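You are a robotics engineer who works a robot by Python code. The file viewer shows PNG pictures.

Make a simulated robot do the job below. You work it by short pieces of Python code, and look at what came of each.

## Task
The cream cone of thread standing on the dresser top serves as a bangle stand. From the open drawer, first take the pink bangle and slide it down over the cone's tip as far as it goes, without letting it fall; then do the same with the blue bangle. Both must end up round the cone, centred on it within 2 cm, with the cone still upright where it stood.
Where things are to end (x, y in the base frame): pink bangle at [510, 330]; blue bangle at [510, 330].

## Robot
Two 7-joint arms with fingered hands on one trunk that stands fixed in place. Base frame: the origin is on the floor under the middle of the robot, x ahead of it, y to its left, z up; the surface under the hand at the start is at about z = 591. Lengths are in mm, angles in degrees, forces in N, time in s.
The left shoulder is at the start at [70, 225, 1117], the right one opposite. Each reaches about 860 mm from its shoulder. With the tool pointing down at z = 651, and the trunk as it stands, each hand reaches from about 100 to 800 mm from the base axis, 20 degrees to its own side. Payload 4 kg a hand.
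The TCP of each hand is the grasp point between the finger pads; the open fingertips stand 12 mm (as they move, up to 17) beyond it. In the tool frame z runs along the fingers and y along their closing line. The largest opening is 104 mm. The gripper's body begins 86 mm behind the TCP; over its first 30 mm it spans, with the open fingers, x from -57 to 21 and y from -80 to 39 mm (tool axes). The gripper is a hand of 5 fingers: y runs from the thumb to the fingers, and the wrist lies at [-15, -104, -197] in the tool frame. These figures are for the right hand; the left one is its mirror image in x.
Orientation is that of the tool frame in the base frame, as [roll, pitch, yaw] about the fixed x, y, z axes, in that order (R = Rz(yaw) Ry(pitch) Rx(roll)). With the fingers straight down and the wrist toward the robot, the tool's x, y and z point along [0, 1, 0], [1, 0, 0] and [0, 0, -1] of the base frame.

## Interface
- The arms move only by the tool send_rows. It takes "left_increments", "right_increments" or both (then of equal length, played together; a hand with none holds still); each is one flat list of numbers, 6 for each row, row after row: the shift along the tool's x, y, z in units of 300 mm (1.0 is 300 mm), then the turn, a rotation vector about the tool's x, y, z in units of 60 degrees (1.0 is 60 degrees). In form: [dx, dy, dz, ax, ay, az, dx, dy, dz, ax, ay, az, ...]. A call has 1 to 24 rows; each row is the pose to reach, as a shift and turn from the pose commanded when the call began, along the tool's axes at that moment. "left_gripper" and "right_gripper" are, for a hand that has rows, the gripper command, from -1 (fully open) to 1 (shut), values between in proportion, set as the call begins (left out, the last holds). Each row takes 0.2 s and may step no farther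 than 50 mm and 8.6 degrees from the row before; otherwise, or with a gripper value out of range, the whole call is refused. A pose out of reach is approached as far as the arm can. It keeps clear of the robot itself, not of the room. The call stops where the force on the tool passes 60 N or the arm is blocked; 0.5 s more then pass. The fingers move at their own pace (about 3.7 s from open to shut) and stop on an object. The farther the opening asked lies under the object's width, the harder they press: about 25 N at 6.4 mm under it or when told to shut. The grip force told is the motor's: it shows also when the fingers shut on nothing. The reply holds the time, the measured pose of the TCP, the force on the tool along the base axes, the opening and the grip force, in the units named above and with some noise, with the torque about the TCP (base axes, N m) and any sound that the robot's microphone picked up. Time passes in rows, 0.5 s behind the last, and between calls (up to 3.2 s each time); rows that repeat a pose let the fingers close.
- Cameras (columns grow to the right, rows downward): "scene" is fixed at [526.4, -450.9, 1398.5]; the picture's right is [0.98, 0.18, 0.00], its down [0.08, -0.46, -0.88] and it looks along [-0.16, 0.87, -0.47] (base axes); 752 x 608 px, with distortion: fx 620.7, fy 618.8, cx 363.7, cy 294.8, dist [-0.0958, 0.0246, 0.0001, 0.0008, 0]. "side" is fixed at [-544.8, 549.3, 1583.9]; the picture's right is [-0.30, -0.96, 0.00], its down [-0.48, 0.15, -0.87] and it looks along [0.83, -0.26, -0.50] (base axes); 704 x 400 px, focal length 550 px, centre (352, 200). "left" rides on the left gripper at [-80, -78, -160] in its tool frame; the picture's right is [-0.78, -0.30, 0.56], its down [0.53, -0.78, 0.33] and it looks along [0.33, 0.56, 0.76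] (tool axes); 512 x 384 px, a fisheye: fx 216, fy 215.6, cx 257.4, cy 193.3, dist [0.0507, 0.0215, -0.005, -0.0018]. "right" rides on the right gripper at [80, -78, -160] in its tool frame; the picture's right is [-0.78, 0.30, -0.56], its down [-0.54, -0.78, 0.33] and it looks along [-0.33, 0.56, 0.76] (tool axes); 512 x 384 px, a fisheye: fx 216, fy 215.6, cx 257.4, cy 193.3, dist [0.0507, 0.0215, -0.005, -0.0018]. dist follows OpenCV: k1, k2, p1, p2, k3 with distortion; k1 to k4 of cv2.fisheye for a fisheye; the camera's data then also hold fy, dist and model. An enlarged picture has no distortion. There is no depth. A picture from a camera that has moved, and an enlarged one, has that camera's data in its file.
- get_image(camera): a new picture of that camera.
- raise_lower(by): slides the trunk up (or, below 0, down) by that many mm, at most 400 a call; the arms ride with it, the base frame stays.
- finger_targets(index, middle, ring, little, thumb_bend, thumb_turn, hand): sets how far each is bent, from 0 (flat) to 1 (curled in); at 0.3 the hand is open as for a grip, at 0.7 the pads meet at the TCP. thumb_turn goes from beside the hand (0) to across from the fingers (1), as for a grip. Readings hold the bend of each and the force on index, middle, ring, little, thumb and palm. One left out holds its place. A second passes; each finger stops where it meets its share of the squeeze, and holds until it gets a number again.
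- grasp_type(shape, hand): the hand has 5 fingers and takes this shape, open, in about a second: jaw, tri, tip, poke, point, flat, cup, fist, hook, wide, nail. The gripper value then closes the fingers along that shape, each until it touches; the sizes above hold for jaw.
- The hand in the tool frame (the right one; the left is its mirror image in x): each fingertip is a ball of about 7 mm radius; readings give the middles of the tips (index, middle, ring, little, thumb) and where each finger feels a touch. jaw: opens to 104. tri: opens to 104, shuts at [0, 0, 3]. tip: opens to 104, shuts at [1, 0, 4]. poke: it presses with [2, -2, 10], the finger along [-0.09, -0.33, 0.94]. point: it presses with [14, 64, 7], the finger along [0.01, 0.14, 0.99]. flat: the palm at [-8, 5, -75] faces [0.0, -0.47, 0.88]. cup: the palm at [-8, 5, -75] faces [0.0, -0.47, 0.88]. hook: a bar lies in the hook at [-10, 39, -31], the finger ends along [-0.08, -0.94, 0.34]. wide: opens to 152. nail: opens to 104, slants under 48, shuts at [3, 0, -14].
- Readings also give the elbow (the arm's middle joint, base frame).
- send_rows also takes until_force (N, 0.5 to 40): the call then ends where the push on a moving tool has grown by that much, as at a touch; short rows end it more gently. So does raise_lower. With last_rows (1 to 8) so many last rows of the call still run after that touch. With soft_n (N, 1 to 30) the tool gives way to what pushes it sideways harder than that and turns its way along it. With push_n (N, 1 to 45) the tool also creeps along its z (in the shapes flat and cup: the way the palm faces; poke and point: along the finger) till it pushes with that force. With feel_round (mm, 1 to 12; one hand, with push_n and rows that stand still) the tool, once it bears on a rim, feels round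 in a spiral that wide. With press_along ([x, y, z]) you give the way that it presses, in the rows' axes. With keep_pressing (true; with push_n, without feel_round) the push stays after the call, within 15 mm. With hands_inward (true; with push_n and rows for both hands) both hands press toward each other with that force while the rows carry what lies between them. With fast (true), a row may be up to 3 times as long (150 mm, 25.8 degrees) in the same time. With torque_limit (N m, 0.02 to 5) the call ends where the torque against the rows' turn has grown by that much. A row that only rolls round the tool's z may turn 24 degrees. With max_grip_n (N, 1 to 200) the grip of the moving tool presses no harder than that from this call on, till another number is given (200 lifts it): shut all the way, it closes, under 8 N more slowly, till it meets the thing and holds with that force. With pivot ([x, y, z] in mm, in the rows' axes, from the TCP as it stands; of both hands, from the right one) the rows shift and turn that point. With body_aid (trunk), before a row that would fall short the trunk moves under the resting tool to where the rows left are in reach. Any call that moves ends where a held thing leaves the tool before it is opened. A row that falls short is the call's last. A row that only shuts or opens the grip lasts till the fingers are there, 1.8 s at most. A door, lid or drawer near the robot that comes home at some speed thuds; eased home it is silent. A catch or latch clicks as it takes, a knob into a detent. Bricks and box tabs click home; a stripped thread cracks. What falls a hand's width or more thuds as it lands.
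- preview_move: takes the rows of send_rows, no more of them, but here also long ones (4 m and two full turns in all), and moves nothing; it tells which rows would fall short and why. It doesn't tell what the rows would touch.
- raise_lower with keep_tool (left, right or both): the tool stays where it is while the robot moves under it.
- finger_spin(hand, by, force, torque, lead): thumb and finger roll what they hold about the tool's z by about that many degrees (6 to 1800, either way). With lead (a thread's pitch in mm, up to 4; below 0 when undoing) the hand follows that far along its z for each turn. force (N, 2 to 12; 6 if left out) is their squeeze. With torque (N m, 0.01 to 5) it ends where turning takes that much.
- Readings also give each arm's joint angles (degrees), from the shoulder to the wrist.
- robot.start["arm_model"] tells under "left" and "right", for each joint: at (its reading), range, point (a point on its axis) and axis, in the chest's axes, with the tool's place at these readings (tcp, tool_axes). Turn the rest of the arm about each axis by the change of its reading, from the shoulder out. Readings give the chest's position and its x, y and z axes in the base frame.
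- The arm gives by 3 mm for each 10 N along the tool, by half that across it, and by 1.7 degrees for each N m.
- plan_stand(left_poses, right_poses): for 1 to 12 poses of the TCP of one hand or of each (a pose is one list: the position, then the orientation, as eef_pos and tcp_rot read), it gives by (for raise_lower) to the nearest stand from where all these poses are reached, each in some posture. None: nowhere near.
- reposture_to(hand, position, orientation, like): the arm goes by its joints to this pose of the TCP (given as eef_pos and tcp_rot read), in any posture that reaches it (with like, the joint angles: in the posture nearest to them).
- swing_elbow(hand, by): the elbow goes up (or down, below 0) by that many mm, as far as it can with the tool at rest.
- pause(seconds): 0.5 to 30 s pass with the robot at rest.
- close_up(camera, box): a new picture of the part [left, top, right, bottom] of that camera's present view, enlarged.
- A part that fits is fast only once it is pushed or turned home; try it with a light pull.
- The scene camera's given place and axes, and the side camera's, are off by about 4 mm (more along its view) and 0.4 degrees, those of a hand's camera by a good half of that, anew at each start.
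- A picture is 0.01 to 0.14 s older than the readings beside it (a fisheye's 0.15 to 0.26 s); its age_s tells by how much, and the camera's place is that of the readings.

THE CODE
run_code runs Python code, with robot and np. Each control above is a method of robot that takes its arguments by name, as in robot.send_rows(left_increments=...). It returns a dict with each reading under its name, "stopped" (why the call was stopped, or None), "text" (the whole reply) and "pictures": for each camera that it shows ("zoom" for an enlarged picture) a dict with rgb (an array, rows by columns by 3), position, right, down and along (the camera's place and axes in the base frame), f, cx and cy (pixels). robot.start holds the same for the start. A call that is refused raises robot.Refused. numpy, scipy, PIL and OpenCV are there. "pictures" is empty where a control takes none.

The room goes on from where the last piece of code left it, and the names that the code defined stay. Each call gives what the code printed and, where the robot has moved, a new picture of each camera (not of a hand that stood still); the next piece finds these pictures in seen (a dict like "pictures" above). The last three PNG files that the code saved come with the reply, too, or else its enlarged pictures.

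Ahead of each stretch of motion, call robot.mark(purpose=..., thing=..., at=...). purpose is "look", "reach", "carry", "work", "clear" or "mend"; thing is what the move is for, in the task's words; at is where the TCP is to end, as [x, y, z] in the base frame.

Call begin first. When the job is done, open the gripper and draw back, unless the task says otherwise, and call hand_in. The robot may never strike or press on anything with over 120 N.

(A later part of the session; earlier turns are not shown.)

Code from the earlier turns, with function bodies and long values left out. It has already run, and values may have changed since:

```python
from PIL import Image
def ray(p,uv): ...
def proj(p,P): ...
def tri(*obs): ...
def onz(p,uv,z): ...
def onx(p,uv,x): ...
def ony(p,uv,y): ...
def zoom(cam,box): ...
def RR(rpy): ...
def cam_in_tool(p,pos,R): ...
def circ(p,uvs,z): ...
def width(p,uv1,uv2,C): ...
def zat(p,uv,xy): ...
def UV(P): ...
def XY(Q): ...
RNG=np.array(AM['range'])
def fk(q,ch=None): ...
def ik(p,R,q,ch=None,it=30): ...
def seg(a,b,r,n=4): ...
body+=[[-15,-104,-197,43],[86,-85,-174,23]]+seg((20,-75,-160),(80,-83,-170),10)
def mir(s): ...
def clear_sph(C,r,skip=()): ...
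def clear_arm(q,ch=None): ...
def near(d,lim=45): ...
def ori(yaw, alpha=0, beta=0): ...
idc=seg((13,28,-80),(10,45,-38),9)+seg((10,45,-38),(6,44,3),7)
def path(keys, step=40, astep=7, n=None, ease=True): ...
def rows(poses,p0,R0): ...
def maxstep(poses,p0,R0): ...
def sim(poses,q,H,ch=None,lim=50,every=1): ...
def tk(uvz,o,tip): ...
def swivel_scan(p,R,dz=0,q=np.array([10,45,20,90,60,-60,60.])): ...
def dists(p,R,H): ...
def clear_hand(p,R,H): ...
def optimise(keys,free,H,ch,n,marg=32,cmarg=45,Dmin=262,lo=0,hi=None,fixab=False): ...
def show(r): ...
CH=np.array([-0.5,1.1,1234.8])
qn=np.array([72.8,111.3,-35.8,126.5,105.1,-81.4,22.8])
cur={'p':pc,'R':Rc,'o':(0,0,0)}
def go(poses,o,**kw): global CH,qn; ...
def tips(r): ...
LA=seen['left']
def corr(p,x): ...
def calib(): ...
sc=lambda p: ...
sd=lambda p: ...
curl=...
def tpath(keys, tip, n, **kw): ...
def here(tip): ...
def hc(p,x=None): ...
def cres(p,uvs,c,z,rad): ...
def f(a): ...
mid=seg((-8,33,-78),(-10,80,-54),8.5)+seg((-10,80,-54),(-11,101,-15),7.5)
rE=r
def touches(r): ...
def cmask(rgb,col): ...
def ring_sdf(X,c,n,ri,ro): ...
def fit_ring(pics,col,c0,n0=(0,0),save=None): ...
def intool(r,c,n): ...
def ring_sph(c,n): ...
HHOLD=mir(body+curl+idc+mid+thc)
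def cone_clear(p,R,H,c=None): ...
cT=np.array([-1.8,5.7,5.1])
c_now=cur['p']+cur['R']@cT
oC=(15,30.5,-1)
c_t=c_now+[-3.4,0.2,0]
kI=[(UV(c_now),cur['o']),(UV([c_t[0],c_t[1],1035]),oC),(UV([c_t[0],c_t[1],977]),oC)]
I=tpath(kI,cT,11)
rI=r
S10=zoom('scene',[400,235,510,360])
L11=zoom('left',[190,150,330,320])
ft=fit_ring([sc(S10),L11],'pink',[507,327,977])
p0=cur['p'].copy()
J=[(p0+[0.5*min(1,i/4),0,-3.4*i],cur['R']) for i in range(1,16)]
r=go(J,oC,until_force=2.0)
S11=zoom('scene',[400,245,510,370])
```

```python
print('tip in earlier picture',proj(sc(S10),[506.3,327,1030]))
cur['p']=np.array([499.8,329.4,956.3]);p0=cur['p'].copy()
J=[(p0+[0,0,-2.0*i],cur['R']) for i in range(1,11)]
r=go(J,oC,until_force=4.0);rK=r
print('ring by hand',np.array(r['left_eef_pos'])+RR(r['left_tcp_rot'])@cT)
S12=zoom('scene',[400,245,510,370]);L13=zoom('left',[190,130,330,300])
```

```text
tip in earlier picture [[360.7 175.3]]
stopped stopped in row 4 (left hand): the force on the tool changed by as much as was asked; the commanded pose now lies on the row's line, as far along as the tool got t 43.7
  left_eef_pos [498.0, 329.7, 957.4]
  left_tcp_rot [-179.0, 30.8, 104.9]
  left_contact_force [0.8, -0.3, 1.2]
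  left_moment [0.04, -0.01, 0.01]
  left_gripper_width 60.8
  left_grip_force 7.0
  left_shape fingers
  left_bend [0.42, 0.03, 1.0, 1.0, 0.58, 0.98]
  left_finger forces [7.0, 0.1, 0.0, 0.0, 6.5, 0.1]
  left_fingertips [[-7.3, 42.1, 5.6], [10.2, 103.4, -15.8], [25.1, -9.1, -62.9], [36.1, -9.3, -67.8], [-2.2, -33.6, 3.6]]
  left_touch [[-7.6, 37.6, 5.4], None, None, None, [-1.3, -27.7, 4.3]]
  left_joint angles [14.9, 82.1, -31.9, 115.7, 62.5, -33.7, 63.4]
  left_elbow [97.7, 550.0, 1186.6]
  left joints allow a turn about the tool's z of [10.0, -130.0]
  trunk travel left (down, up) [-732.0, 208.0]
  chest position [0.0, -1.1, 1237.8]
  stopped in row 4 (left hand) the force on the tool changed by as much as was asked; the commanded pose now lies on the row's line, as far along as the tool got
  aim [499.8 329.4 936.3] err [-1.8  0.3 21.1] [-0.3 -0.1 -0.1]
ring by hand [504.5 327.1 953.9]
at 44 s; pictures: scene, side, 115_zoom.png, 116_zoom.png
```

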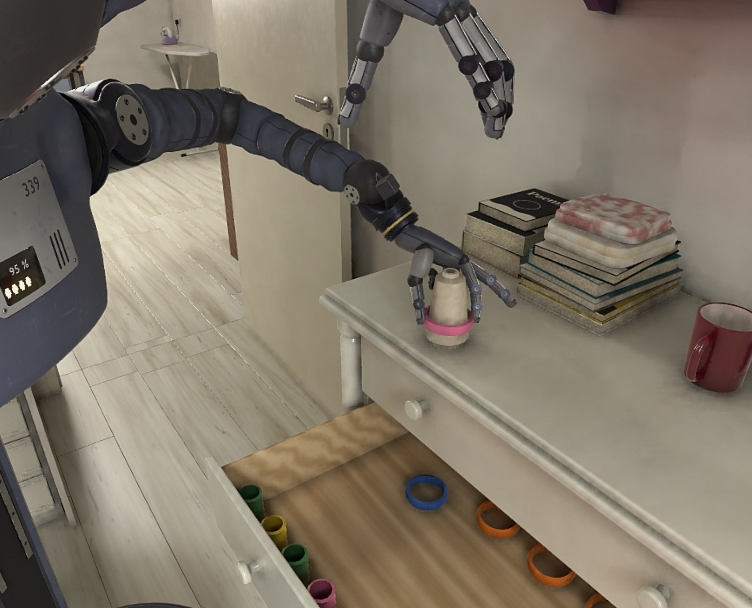

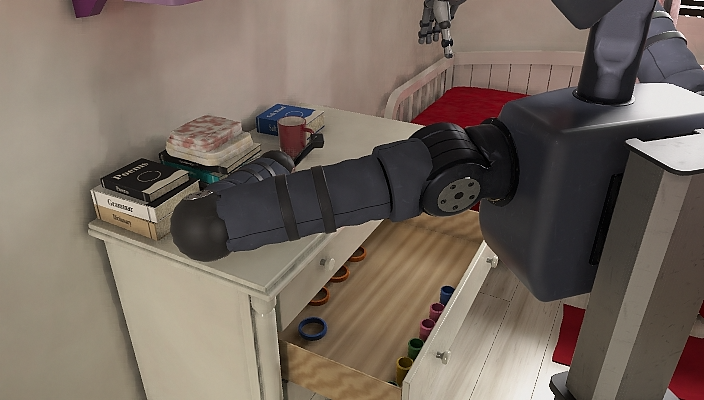

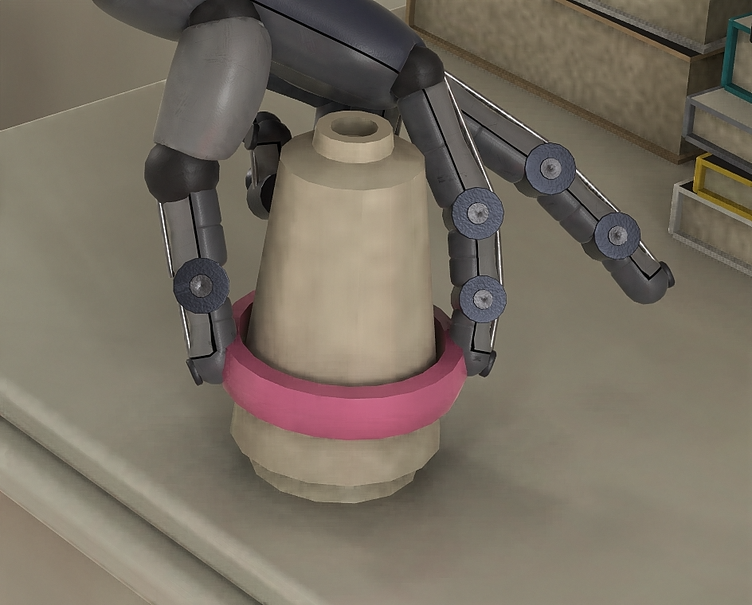

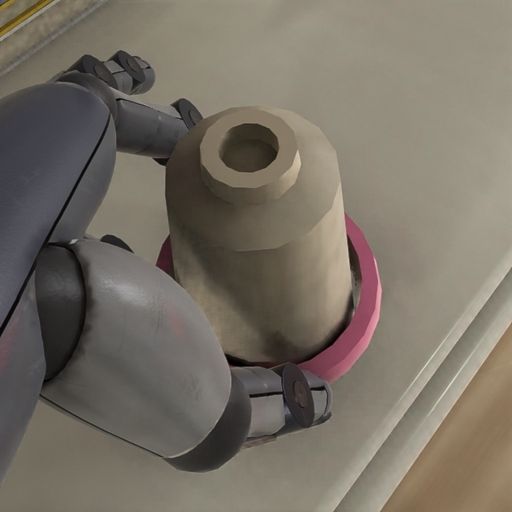

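```python
print('tip',tri((sc(S12),(353.5,127)),(L13,(248.5,148))),onz(L13,(248.5,148),1030))
print('ring',fit_ring([sc(S12),L13],'pink',[505,327,953]))
Rk=RR(rK['left_tcp_rot']);print('ring by hand',np.array(rK['left_eef_pos'])+Rk@cT)
print('thread top',circ(L13,[(166,185),(172,152),(187,131),(210,115),(243,106),(275,108),(305,120),(328,140),(340,168),(338,198),(323,225),(298,242),(265,250),(228,247),(197,234),(175,212)],1019.1))
print('cone base now',circ(sc(S12),[(231,433),(240,450),(262,466),(295,479),(335,485),(375,483),(408,473),(430,461),(440,445)],925.4))
print('cone base before',circ(sc(S10),[(237,481),(246,499),(268,515),(300,528),(341,534),(380,532),(414,522),(436,509),(446,493)],925.4))
S13=zoom('scene',[418,305,480,352]);L14=zoom('left',[262,205,322,275])
```

```text
tip (array([ 505. ,  328.1, 1029.9]), [1.0, 1.0]) [ 506.2  328.4 1030. ]
ring (array([506.5, 328.8, 953.4]), array([-0., -0.,  1.]), array([-1.8, -1. ]), 0.62)
ring by hand [504.5 327.1 953.9]
thread top (array([506.8, 328.3,  21.2]), 0.81)
cone base now (array([504.2, 331.6,  32.2]), 0.4)
cone base before (array([505.9, 331.5,  32. ]), 0.34)
at 44 s; pictures: 118_zoom.png, 119_zoom.png
```

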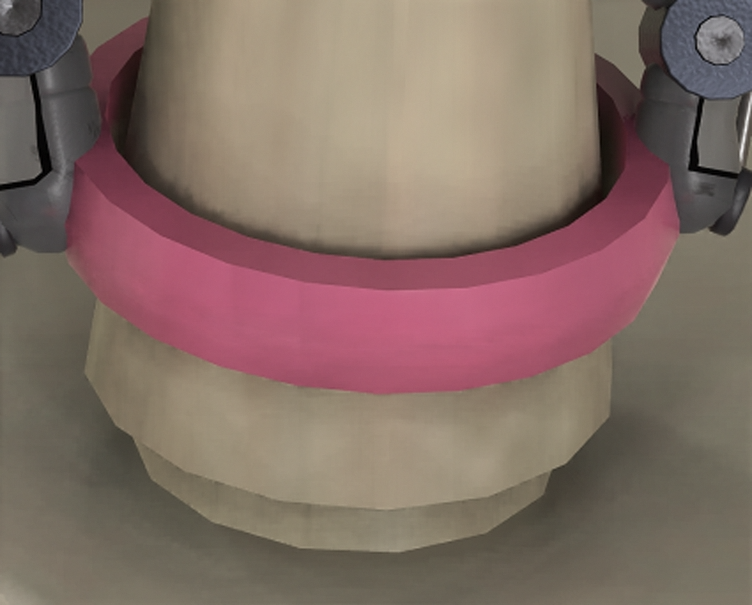

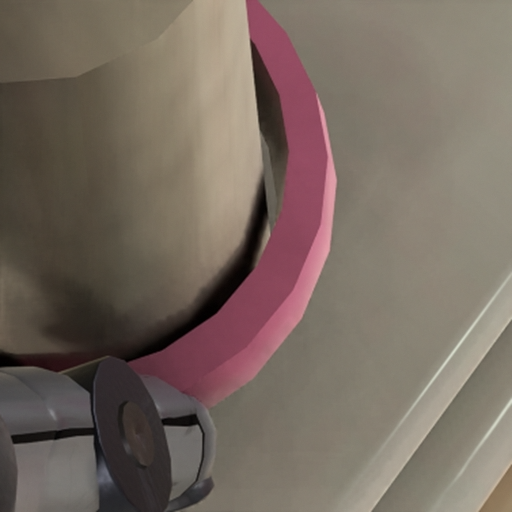

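```python
robot.mark(purpose='clear',thing='pink bangle',at=[495,335,1065])
r=robot.finger_targets(index=0.30,thumb_bend=0.32,hand='left');show(r);rL=r;print(tips(r))
S14=zoom('scene',[400,245,510,370]);L15=zoom('left',[190,130,330,300])
print('ring',fit_ring([sc(S14),L15],'pink',[505,327,950]))
```

```text
stopped None t 44.9
  left_eef_pos [498.0, 328.5, 956.5]
  left_tcp_rot [-178.8, 30.7, 105.0]
  left_contact_force [0.2, 0.2, -0.6]
  left_mean force [0.09, 0.1, 0.28]
  left_moment [-0.03, -0.02, 0.0]
  left_gripper_width 93.0
  left_grip_force 0.0
  left_shape fingers
  left_bend [0.38, 0.03, 1.0, 1.0, 0.27, 0.97]
  left_finger forces [0.0, 0.0, 0.1, 0.0, 0.0, 0.0]
  left_fingertips [[-5.8, 46.9, 4.8], [10.2, 103.4, -15.8], [25.1, -9.1, -62.9], [36.1, -9.3, -67.8], [-3.0, -60.3, 0.5]]
  left_joint angles [14.9, 82.0, -31.9, 115.6, 62.5, -33.7, 63.4]
  left_elbow [102.0, 551.7, 1184.8]
  trunk travel left (down, up) [-732.0, 208.0]
  chest position [0.4, -0.9, 1237.9]
[[545.2 332.9 954.5]
 [594.1 370.5 963. ]
 [476.6 378.4 997.9]
 [473.4 390.  996.5]
 [440.3 310.8 958.7]]
ring (array([501. , 327.4, 954.1]), array([ 0., -0.,  1.]), array([ 0.4, -1.6]), 0.71)
at 45 s; pictures: scene, left, side, 121_zoom.png, 122_zoom.png
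```

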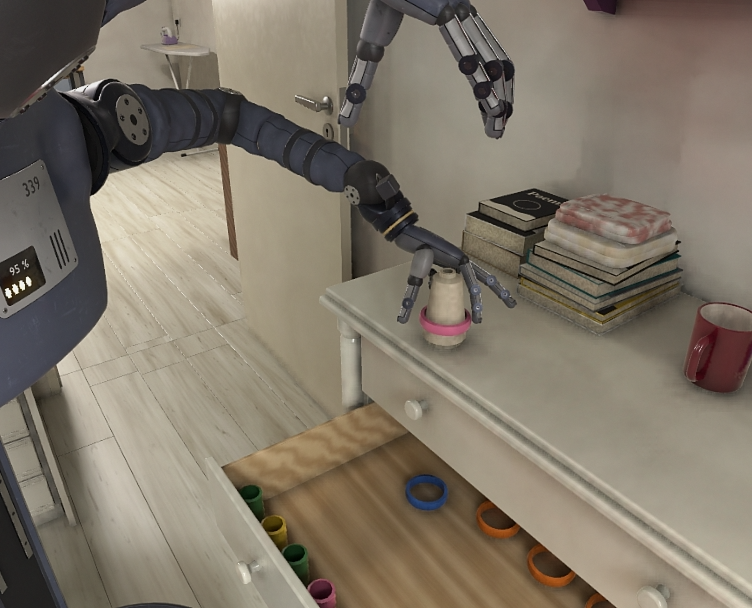

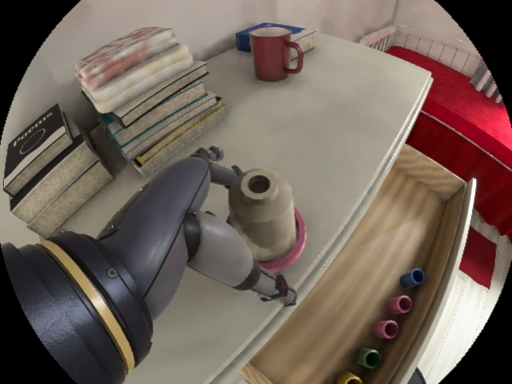

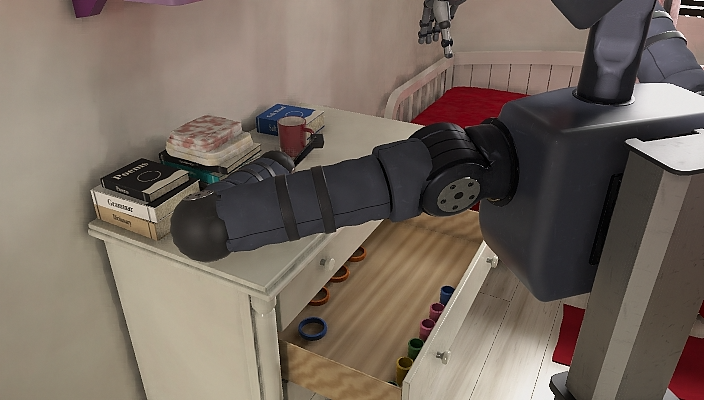

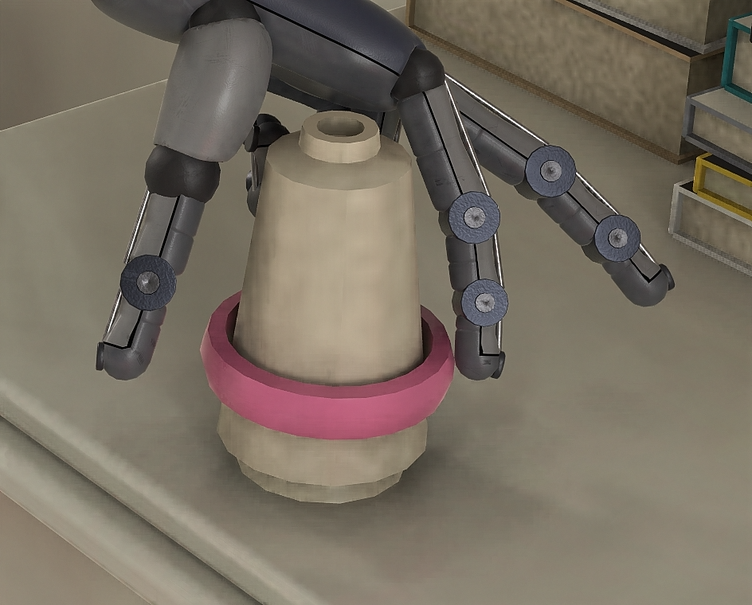

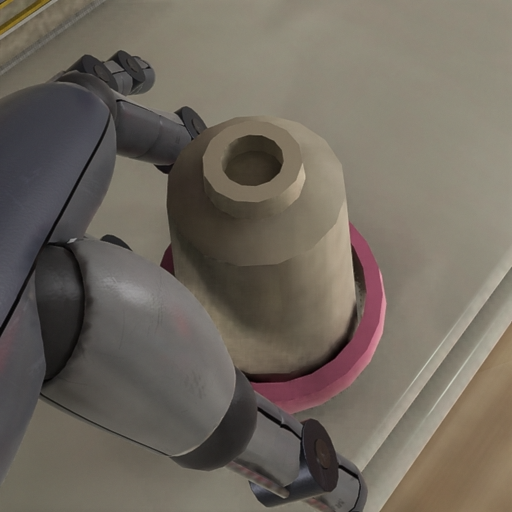

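```python
print('tip',tri((sc(S14),(340,126)),(L15,(253,159))))
CONE=np.array([500.6,327.0]);RNG[6,1]=160
body[-5]=[85,-86,-171,22];print(body[-6:])
thumb=seg((6,-27,-90),(4,-41,-52),14)+seg((4,-41,-52),(2,-58,2),7)
idx=seg((13,28,-80),(10,52,-40),9)+seg((10,52,-40),(6,60,3),7)
HPINCH=mir(body+curl+idx+mid+thumb)
cen=np.array([-3.5,1,4.5]);cB=UV([487.8,334,601.6])
for al in (31,35,38):
    for yaw in (65,75,85,95):
        p,o=tk(cB,(yaw,al,0),cen);R=ori(*o)
        print(al,yaw,near(clear_hand(p,R,HPINCH),40),near(clear_hand(p+[0,0,19],R,HPINCH),40))
```

```text
tip (array([ 500.4,  326.3, 1030. ]), [0.0, 0.0])
[[-15, -104, -197, 43], [85, -86, -171, 22], [np.float64(20.0), np.float64(-75.0), np.float64(-160.0), 10], [np.float64(40.0), np.float64(-77.66666666666667), np.float64(-163.33333333333334), 10], [np.float64(60.0), np.float64(-80.33333333333333), np.float64(-166.66666666666666), 10], [np.float64(80.0), np.float64(-83.0), np.float64(-170.0), 10]]
31 65 {'upper': 23, 'knob': 16, 'floor': 5, 'back': 9} {'upper': 6, 'knob': 16, 'floor': 24, 'back': 9}
31 75 {'upper': 26, 'knob': 13, 'floor': 5, 'back': 20} {'upper': 7, 'knob': 13, 'floor': 24, 'back': 20}
31 85 {'upper': 27, 'knob': 11, 'floor': 5, 'back': 33} {'upper': 10, 'knob': 9, 'floor': 24, 'back': 33}
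31 95 {'upper': 25, 'knob': 13, 'floor': 5} {'upper': 12, 'knob': 11, 'floor': 24}
35 65 {'upper': 28, 'knob': 21, 'floor': 5, 'back': 9} {'upper': 10, 'knob': 20, 'floor': 24, 'back': 9}
35 75 {'upper': 30, 'knob': 19, 'floor': 5, 'back': 20} {'upper': 12, 'knob': 19, 'floor': 24, 'back': 20}
35 85 {'upper': 32, 'knob': 17, 'floor': 5, 'back': 34} {'upper': 15, 'knob': 15, 'floor': 24, 'back': 34}
35 95 {'upper': 35, 'knob': 16, 'floor': 5} {'upper': 16, 'knob': 13, 'floor': 24}
38 65 {'upper': 31, 'knob': 26, 'wall': 30, 'floor': 5, 'back': 9} {'upper': 13, 'knob': 24, 'wall': 39, 'floor': 24, 'back': 9}
38 75 {'upper': 34, 'knob': 24, 'floor': 5, 'back': 21} {'upper': 15, 'knob': 24, 'floor': 24, 'back': 21}
38 85 {'upper': 36, 'knob': 22, 'floor': 5, 'back': 34} {'upper': 18, 'knob': 22, 'floor': 24, 'back': 34}
38 95 {'upper': 38, 'knob': 20, 'floor': 5} {'upper': 20, 'knob': 18, 'floor': 24}
at 45 s; pictures: none, as the robot has not moved
```

```python
print('back wall',[UV(onz(seenE,uv,591)) for seenE in [rE['pictures'].get('left',LA)] for uv in [(247,146),(330,115)]])
cur['p']=np.array([499.8,329.4,956.0])
oB=(80,35,0)
u0=UV(cur['p'])
keysK=[(cur['p'],cur['o']),(cur['p']+[3,3,30],(15,31,0)),(cur['p']+[0,2,92],(15,31,0)),(XY([535,-158,1068]),(16,31,0)),(XY([455,-205,1035]),(19,31,0)),(XY([386,-215,905]),(29,32,0)),(XY([410,-145,745]),(58,34,0)),tk([490,-118,642],(76,35,0),cen),tk([cB[0]-25,cB[1]-2,621],oB,cen),tk([cB[0],cB[1],612],oB,cen)]
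Kp=path(keysK,n=24,ease=True);print(maxstep(Kp,cur['p'],cur['R']))
HP2=np.r_[HPINCH,mir(idc)[:-1]]
q=sim(Kp,qn,HP2,CH)
print(robot.preview_move(left_increments=rows(Kp,cur['p'],cur['R']))['text'])
def ring_clear(p,R,H,c):
    C=H[:,:3]@R.T+p;rho=np.linalg.norm(C[:,:2]-c[:2],axis=1)
    return (np.hypot(np.maximum(np.abs(rho-34)-3.6,0),np.maximum(np.abs(C[:,2]-c[2])-8,0))-H[:,3]).min()
print([round(ring_clear(p,R,HPINCH,np.array([487.8,334,599]))) for p,R in Kp[-7:]])
print([round(ring_clear(p,R,HP2,np.array([500.6,327,954]))) for p,R in Kp[:4]])
```

```text
back wall [array([692.7,  45. , 591. ]), array([ 674.6, -127.3,  591. ])]
(np.float64(44.2), np.float64(6.8))
0 [ 589. -121.  972.] [ 16.  83. -31. 116.  64. -34.  64.]  el [ 100.  550. 1196.] {'top': 49} arm {} cone 12
1 [ 590. -120. 1005.] [ 18.  86. -29. 118.  68. -36.  63.]  el [  97.  552. 1212.] {} arm {} cone 19
2 [ 588. -119. 1043.] [ 21.  89. -27. 119.  74. -40.  62.]  el [  93.  553. 1228.] {} arm {} cone 35
3 [ 574. -129. 1060.] [ 23.  87. -25. 122.  72. -45.  66.]  el [  97.  553. 1221.] {} arm {} cone 36
4 [ 539. -155. 1068.] [ 27.  78. -24. 128.  63. -57.  74.]  el [ 120.  545. 1180.] {} arm {} cone 39
5 [ 508. -176. 1063.] [ 31.  71. -26. 132.  56. -65.  80.]  el [ 144.  533. 1148.] {} arm {} cone 47
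6 [ 477. -195. 1049.] [ 32.  64. -31. 136.  47. -72.  86.]  el [ 166.  516. 1117.] {} arm {} cone 
7 [ 452. -206. 1032.] [ 32.  59. -35. 139.  39. -77.  91.]  el [ 179.  500. 1093.] {} arm {} cone 
8 [ 430. -213. 1007.] [ 29.  55. -39. 140.  30. -80.  95.]  el [ 181.  485. 1069.] {} arm {} cone 
9 [ 411. -217.  973.] [ 25.  51. -44. 140.  19. -81.  98.]  el [ 174.  470. 1043.] {} arm {} cone 
10 [ 395. -218.  937.] [ 19.  47. -48. 139.   8. -80. 102.]  el [ 160.  456. 1021.] {'top': 30} arm {} cone 
11 [ 385. -214.  902.] [ 14.  45. -51. 136.  -1. -79. 106.]  el [ 142.  447. 1005.] {'top': 26} arm {} cone 
12 [ 383. -204.  869.] [  9.  44. -53. 133.  -9. -77. 111.]  el [121. 441. 994.] {'top': 30} arm {} cone 
13 [ 386. -189.  835.] [  4.  42. -53. 129. -17. -77. 118.]  el [ 99. 435. 985.] {'top': 45} arm {} cone 
14 [ 392. -172.  801.] [ -0.  41. -53. 125. -24. -76. 125.]  el [ 80. 428. 978.] {'knob': 33} arm {} cone 
15 [ 401. -155.  769.] [ -4.  39. -52. 119. -29. -75. 132.]  el [ 65. 419. 971.] {'knob': 29} arm {} cone 
16 [ 413. -142.  738.] [ -5.  37. -51. 113. -32. -74. 138.]  el [ 57. 409. 965.] {'upper': 42, 'knob': 47} arm {} cone 
17 [ 430. -132.  705.] [ -6.  34. -50. 106. -34. -73. 144.]  el [ 55. 397. 957.] {'upper': 35} arm {} cone 
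18 [ 452. -124.  674.] [ -5.  32. -48.  97. -35. -71. 149.]  el [ 59. 384. 949.] {'upper': 41} arm {'panel': 57} cone 
19 [ 477. -117.  650.] [ -3.  30. -47.  90. -35. -69. 152.]  el [ 67. 374. 943.] {'upper': 43, 'panel': 49} arm {'panel': 44} cone 
20 [ 506. -110.  636.] [ -1.  29. -45.  84. -33. -66. 154.]  el [ 79. 371. 942.] {'upper': 40, 'floor': 37} arm {'panel': 53} cone 
21 [ 543. -108.  626.] [  2.  29. -44.  78. -31. -63. 154.]  el [ 96. 369. 942.] {'upper': 21, 'floor': 27} arm {} cone 
22 [ 567. -106.  617.] [  5.  29. -43.  73. -30. -59. 155.]  el [108. 369. 944.] {'upper': 21, 'knob': 28, 'floor': 19, 'back': 37} arm {'wall': 69} cone 
23 [ 577. -105.  614.] [  6.  28. -43.  71. -30. -57. 155.]  el [113. 369. 944.] {'upper': 21, 'knob': 18, 'floor': 15, 'back': 27} arm {'wall': 66} cone 
every row is in reach
left fingertips at the last pose, as now bent (base frame): [[498.0, 379.0, 614.0], [482.0, 439.0, 621.0], [424.0, 335.0, 652.0], [413.0, 337.0, 649.0], [474.0, 273.0, 615.0]]
[101, 70, 39, 22, 13, 10, 11]
[13, 38, 75, 93]
at 45 s; pictures: scene, side
```

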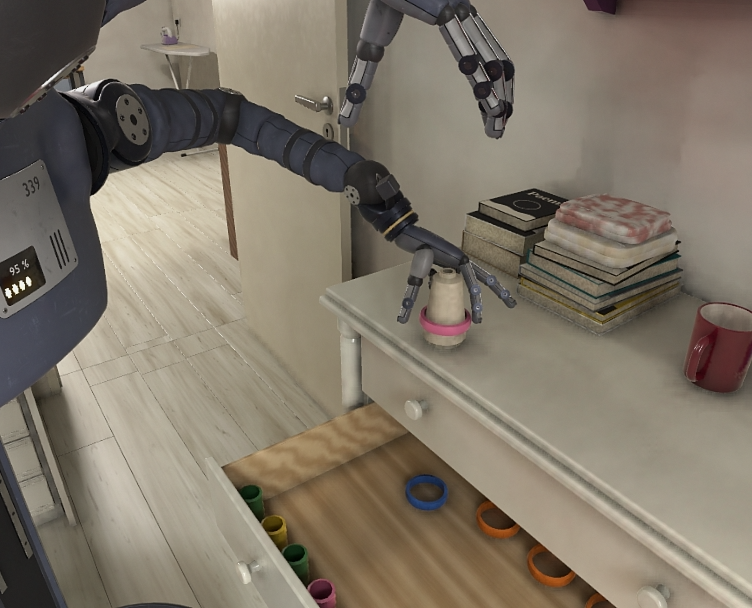

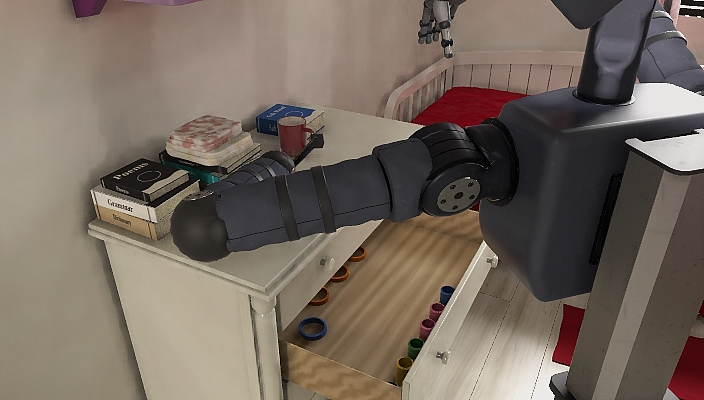

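```python
p0=cur['p'].copy()
U=[(p0+np.array(d),cur['R']) for d in [(2.5,1.2,4),(3,2,20),(3,2,45),(2,2,70),(0,0,90),(-1,-8,102)]]
robot.mark(purpose='clear',thing='pink bangle',at=[float(x) for x in U[-1][0].round()])
r=go(U,cur['o'])
e=np.array(r['left_eef_pos'])-cur['p']
if r['stopped'] is None and np.abs(e).max()<6:
    cur['p']=cur['p']+[0,0,e[2]-0.5]
    keysK=[(cur['p'],cur['o']),(XY([535,-160,1066]),(16,31,0)),(XY([453,-206,1035]),(19,31,0)),(XY([384,-217,905]),(29,32,0)),(XY([408,-145,745]),(58,34,0)),tk([490,-118,642],(76,35,0),cen),tk([cB[0]-25,cB[1]-2,621],oB,cen),tk([cB[0],cB[1],612],oB,cen)]
    Kp=path(keysK,n=24)
    robot.mark(purpose='reach',thing='blue bangle',at=[float(x) for x in tk(cB,oB,cen)[0].round()])
    r=go(Kp,oB);rM=r;print(tips(r),clear_arm(qn,CH))
    S15=zoom('scene',[375,420,475,530]);L16=zoom('left',[190,150,330,320]);S16=zoom('scene',[400,245,510,370])
```

```text
stopped None t 46.5
  left_eef_pos [499.8, 319.5, 1061.0]
  left_tcp_rot [-178.9, 30.6, 105.0]
  left_contact_force [-0.4, 0.6, 0.6]
  left_moment [0.0, -0.01, 0.01]
  left_gripper_width 96.3
  left_grip_force 0.1
  left_shape fingers
  left_bend [0.33, 0.03, 1.0, 1.0, 0.32, 0.96]
  left_finger forces [0.0, 0.1, 0.0, 0.1, 0.1, 0.1]
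  left_fingertips [[-5.1, 53.8, 4.4], [10.2, 103.4, -15.8], [25.1, -9.1, -62.9], [36.1, -9.3, -67.8], [-3.7, -58.1, 1.7]]
  left_joint angles [24.6, 86.0, -24.7, 120.9, 74.6, -47.3, 62.3]
  left_elbow [101.9, 553.9, 1218.6]
  left joints allow a turn about the tool's z of [20.0, -130.0]
  trunk travel left (down, up) [-732.0, 208.0]
  chest position [0.3, -1.2, 1237.8]
  aim [ 498.8  321.4 1058. ] err [ 1.  -1.9  3. ] [-0.1  0.1 -0.1]
stopped None t 51.8
  left_eef_pos [479.7, 332.9, 611.1]
  left_tcp_rot [-179.7, 35.2, 170.1]
  left_contact_force [0.5, -0.8, -0.4]
  left_moment [-0.02, 0.0, 0.01]
  left_gripper_width 96.2
  left_grip_force 0.0
  left_shape fingers
  left_bend [0.33, 0.03, 1.0, 1.0, 0.32, 0.96]
  left_finger forces [0.1, 0.1, 0.1, 0.0, 0.0, 0.0]
  left_fingertips [[-5.1, 53.8, 4.4], [10.2, 103.4, -15.8], [25.1, -9.1, -62.9], [36.1, -9.3, -67.8], [-3.7, -58.1, 1.7]]
  left_joint angles [5.5, 28.5, -43.7, 71.1, -30.2, -57.1, 155.5]
  left_elbow [113.6, 370.0, 942.7]
  left joints allow a turn about the tool's z of [210.0, -210.0]
  trunk travel left (down, up) [-732.0, 208.0]
  chest position [0.4, -1.2, 1237.9]
  aim [482.3 334.  613.7] err [-2.6 -1.1 -2.6] [-0.3 -0.2 -0.1]
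[[495.7 384.7 610.2]
 [480.6 437.8 617.7]
 [422.2 334.  648.1]
 [410.6 335.9 645.7]
 [473.5 275.  612.1]] {'top': 95, 'upper': 90, 'post': 100, 'knob': 73, 'wall': 65, 'panel': 103, 'cups': 89, 'books': 346, 'books2': 380, 'floor': 127, 'back': 226}
at 52 s; pictures: scene, left, side, 130_zoom.png, 131_zoom.png, 132_zoom.png
```

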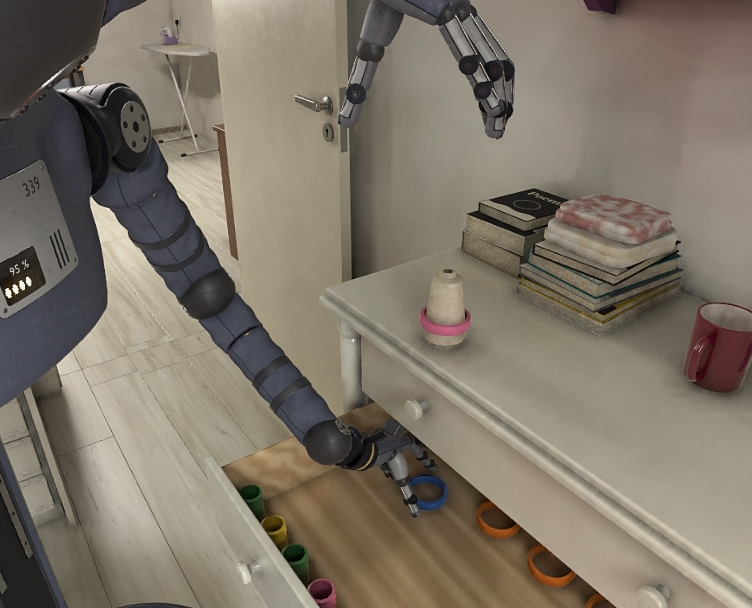

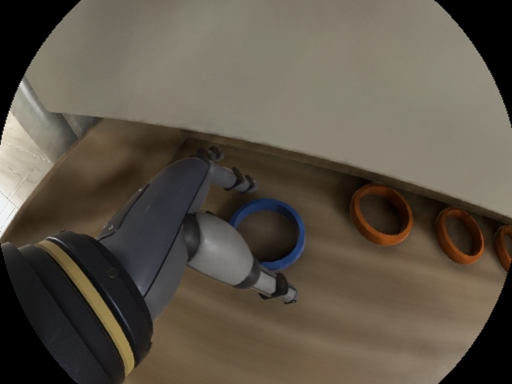

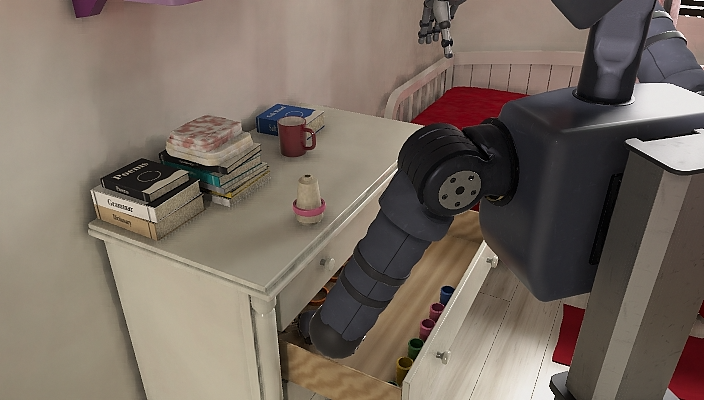

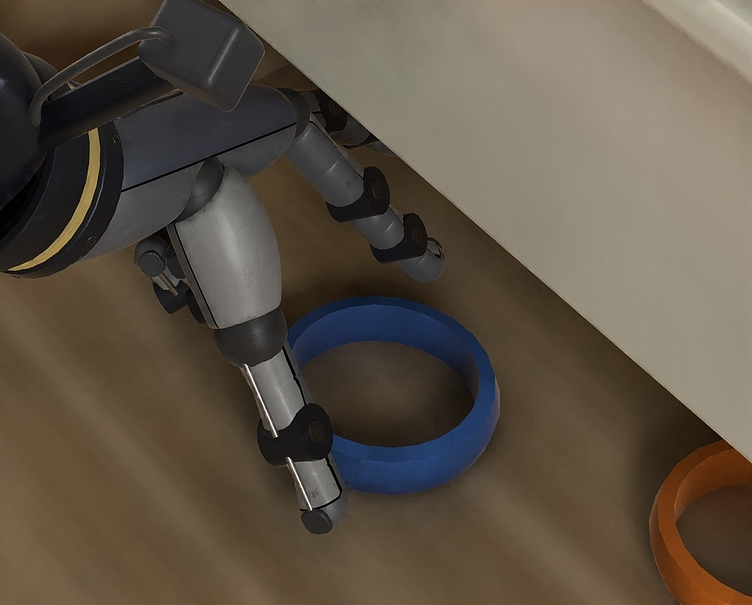

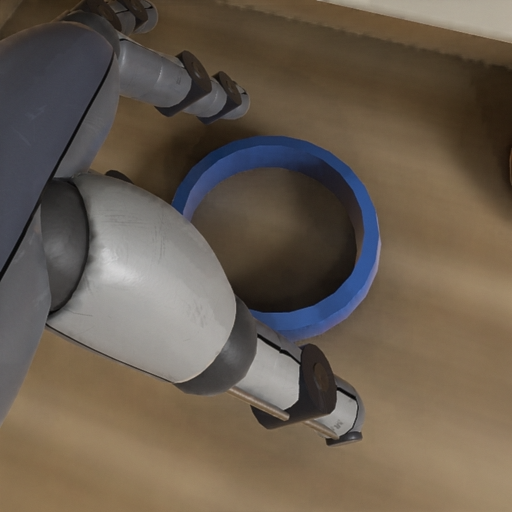

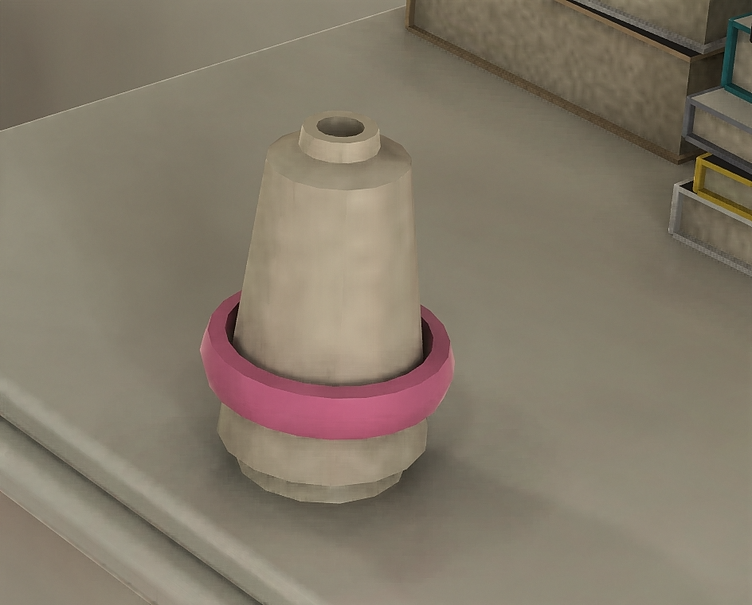

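```python
ft=fit_ring([sc(S15),L16],'blue',[488,334,599]);print(ft)
D5=zoom('side',[275,165,345,235])
cb=(ft[0][:2]+np.array([487.8,334]))/2
oB=(80,35,-0.4);cen=np.array([-4,2,4.3])
want=np.r_[cb-(ori(*oB)@cen)[:2],602.5]
err=np.array(rM['left_eef_pos'])-cur['p']
print(want,want-np.array(rM['left_eef_pos']))
if np.linalg.norm(want-np.array(rM['left_eef_pos']))<14:
    r=go(path([(cur['p'],cur['o']),(want-err,oB)],n=3),oB,max_grip_n=10);rN=r;print(tips(r))
```

```text
(array([487.5, 335.7, 597.8]), array([-0.,  0.,  1.]), array([-1.3,  0.7]), 0.48)
[481.7 333.9 602.5] [ 2.   1.  -8.6]
stopped None t 52.6
  left_eef_pos [482.7, 333.0, 603.6]
  left_tcp_rot [-179.8, 35.1, 170.1]
  left_contact_force [0.8, -0.2, -0.9]
  left_moment [-0.03, 0.03, 0.0]
  left_gripper_width 97.9
  left_grip_force 0.1
  left_shape fingers
  left_bend [0.32, 0.03, 1.0, 1.0, 0.32, 0.96]
  left_finger forces [0.0, 0.0, 0.0, 0.1, 0.1, 0.0]
  left_fingertips [[-6.7, 54.7, 4.0], [10.2, 103.4, -15.8], [25.1, -9.1, -62.9], [36.1, -9.3, -67.8], [-3.7, -58.1, 1.7]]
  left_joint angles [6.2, 27.3, -43.9, 68.2, -31.0, -55.7, 156.3]
  left_elbow [117.9, 363.2, 942.2]
  left joints allow a turn about the tool's z of [90.0, -210.0]
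  trunk travel left (down, up) [-732.0, 208.0]
  chest position [0.4, -1.0, 1237.9]
  aim [484.2 335.  605.1] err [-1.5 -2.  -1.5] [ 0.1 -0.1  0.2]
[[499.9 385.5 604. ]
 [483.5 437.9 610.4]
 [425.3 334.  640.7]
 [413.6 335.9 638.3]
 [476.5 275.1 604.5]]
at 53 s; pictures: scene, left, side, 134_zoom.png
```

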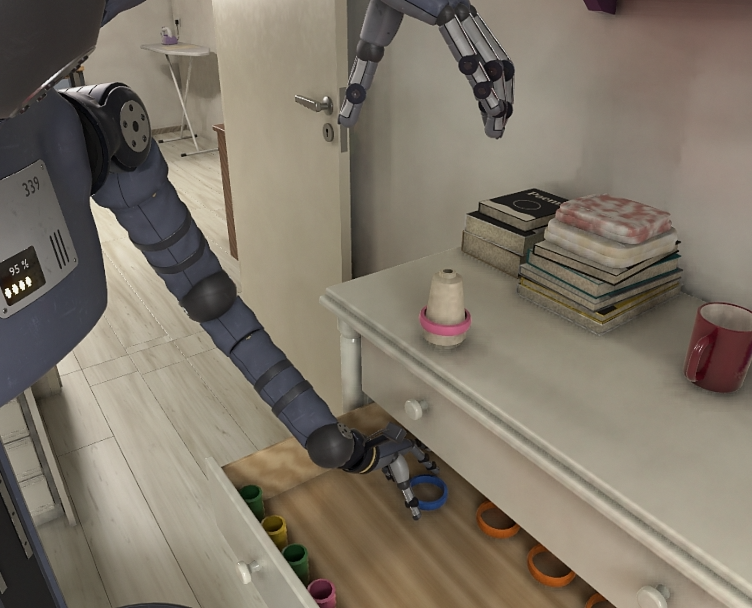

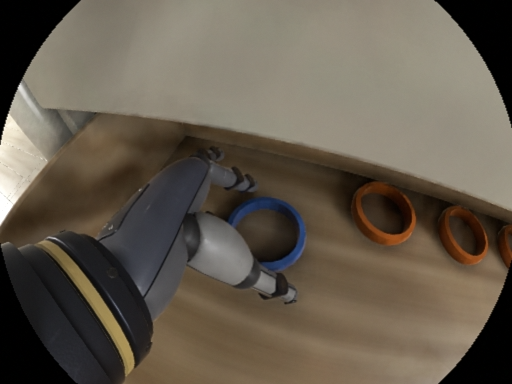

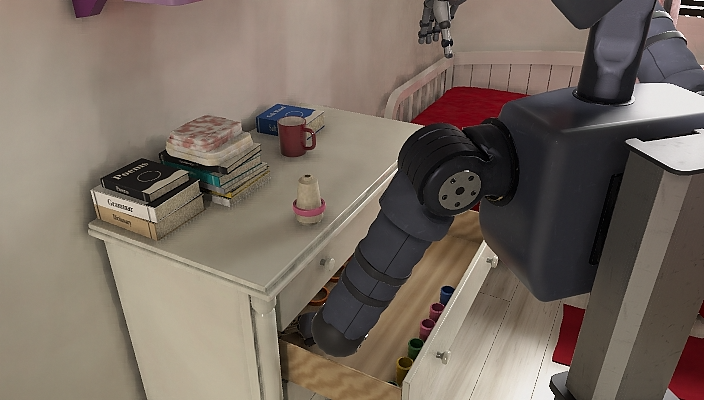

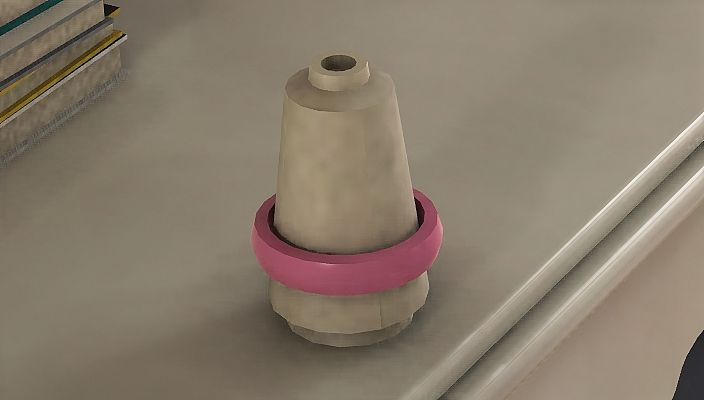

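```python
r=robot.finger_targets(index=0.56,thumb_bend=0.56,thumb_turn=0.98,hand='left');show(r);print(tips(r),touches(r))
if min(r['left_finger forces'][0],r['left_finger forces'][4])<3:
    r=robot.pause(seconds=0.6);show(r);print(tips(r),touches(r))
rO=r
S17=zoom('scene',[375,420,475,530]);L17=zoom('left',[190,150,330,320])
ft=fit_ring([sc(S17),L17],'blue',[488,334,599]);print(ft,intool(r,*ft[:2]))
```

```text
stopped None t 53.9
  left_eef_pos [482.7, 333.0, 603.7]
  left_tcp_rot [-179.8, 35.1, 170.1]
  left_contact_force [0.0, -0.3, 0.1]
  left_mean force [-0.04, -0.07, 0.35]
  left_moment [0.0, 0.02, 0.0]
  left_gripper_width 60.3
  left_grip_force 5.7
  left_shape fingers
  left_bend [0.38, 0.03, 1.0, 1.0, 0.58, 0.98]
  left_finger forces [5.7, 0.0, 0.0, 0.1, 5.9, 0.0]
  left_fingertips [[-7.5, 47.8, 6.4], [10.2, 103.4, -15.8], [25.1, -9.1, -62.9], [36.1, -9.3, -67.8], [-1.6, -28.7, 4.2]]
  left_touch [[-5.4, 41.4, -0.3], None, None, None, [-2.9, -22.8, 5.2]]
  left_joint angles [6.2, 27.4, -43.8, 68.3, -31.0, -55.7, 156.3]
  left_elbow [117.9, 363.2, 942.2]
  trunk travel left (down, up) [-732.0, 208.0]
  chest position [0.4, -1.0, 1237.9]
[[500.7 378.4 602.6]
 [483.5 437.9 610.5]
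 [425.3 334.  640.8]
 [413.6 335.9 638.4]
 [481.4 304.1 601.3]] [array([494.1, 373. , 606.9]), None, None, None, array([484. , 309.6, 601.2])]
(array([487. , 340.4, 599.8]), array([-0.1,  0. ,  1. ]), array([-3.9,  0.1]), 0.43) (array([-0.2,  8. ,  4.8]), array([-0.5, -0. , -0.9]))
at 54 s; pictures: scene, left, side, 139_zoom.png, 140_zoom.png
```

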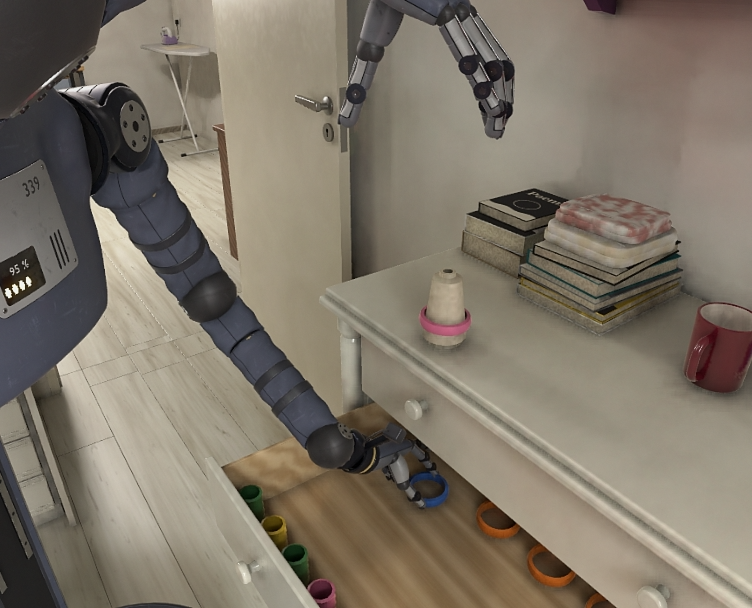

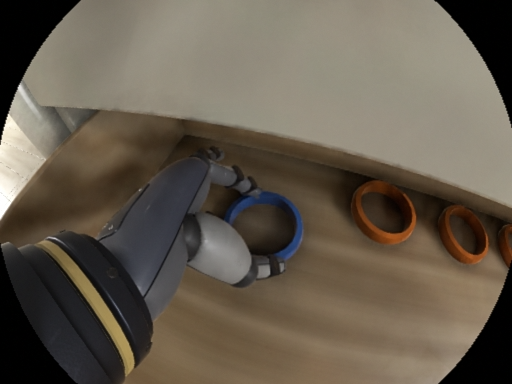

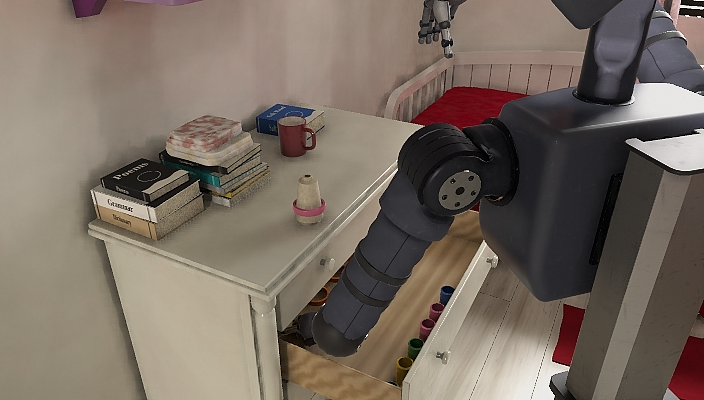

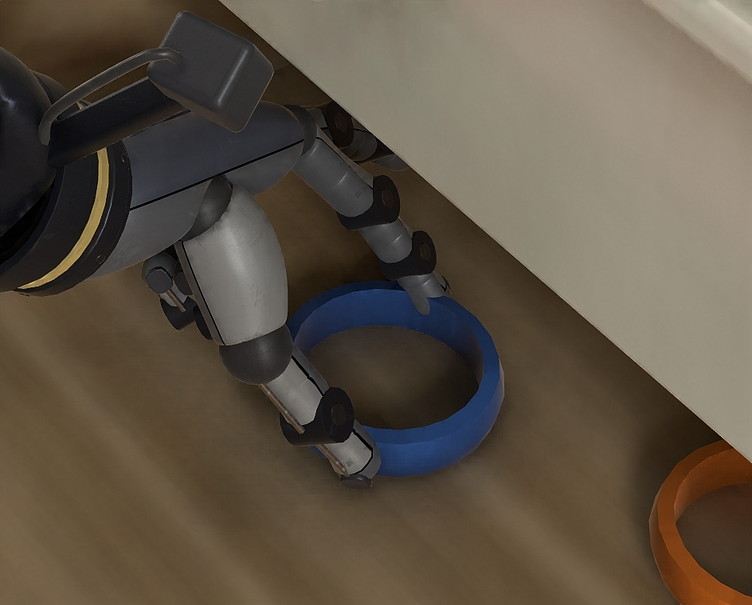

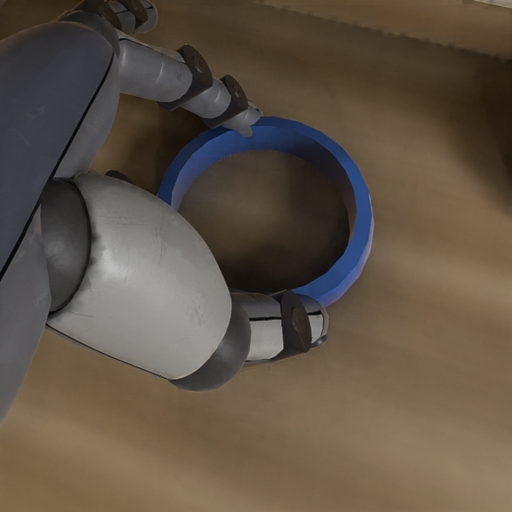

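```python
robot.mark(purpose='carry',thing='blue bangle',at=[492,328,973])
u0=UV(cur['p'])
kG=[(cur['p'],oB),(XY(u0+[-5,0,8]),oB),(XY(u0+[-32,-2,17]),(79,35,0))]
r=go(path(kG,n=6),kG[-1][1]);rP=r;print(tips(r),touches(r))
S18=zoom('scene',[365,420,465,530]);L18=zoom('left',[190,150,330,320])
ft=fit_ring([sc(S18),L18],'blue',np.array(r['left_eef_pos'])+RR(r['left_tcp_rot'])@[-1,8,5],save='a.png');print(ft,intool(r,*ft[:2]))
Image.fromarray(S18['rgb']).save('b.png');Image.fromarray(L18['rgb']).save('c.png')
```

```text
stopped None t 55.4
  left_eef_pos [462.9, 310.6, 619.6]
  left_tcp_rot [-179.8, 35.0, 169.1]
  left_contact_force [-0.6, 0.0, -0.3]
  left_moment [-0.01, 0.0, -0.01]
  left_gripper_width 60.9
  left_grip_force 4.1
  left_shape fingers
  left_bend [0.4, 0.03, 1.0, 1.0, 0.56, 0.99]
  left_finger forces [3.9, 0.1, 0.0, 0.1, 4.0, 0.0]
  left_fingertips [[-7.5, 44.2, 5.3], [10.2, 103.4, -15.8], [25.1, -9.1, -62.9], [36.1, -9.3, -67.8], [-0.8, -31.3, 3.4]]
  left_touch [[-5.9, 38.6, 1.1], None, None, None, [-1.9, -24.7, 4.8]]
  left_joint angles [3.1, 29.1, -45.1, 76.9, -30.8, -61.4, 155.3]
  left_elbow [99.6, 372.2, 943.5]
  left joints allow a turn about the tool's z of [210.0, -220.0]
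  trunk travel left (down, up) [-732.0, 208.0]
  chest position [0.4, -1.1, 1237.7]
  aim [463.  310.9 622.1] err [-0.1 -0.3 -2.5] [-0.2  0.  -0. ]
[[480.4 352.2 619.4]
 [465.6 415.4 626.4]
 [405.6 312.6 656.8]
 [393.9 314.6 654.5]
 [459.5 279.4 617.4]] [array([475.6, 347.5, 622. ]), None, None, None, array([462.4, 285.5, 616.8])]
(array([467.3, 318.4, 614.3]), array([-0.1, -0. ,  1. ]), array([-3.3, -1.5]), 0.5) (array([0.7, 8.5, 5.9]), array([-0.5, -0. , -0.8]))
at 55 s; pictures: scene, left, side, a.png, b.png, c.png
```

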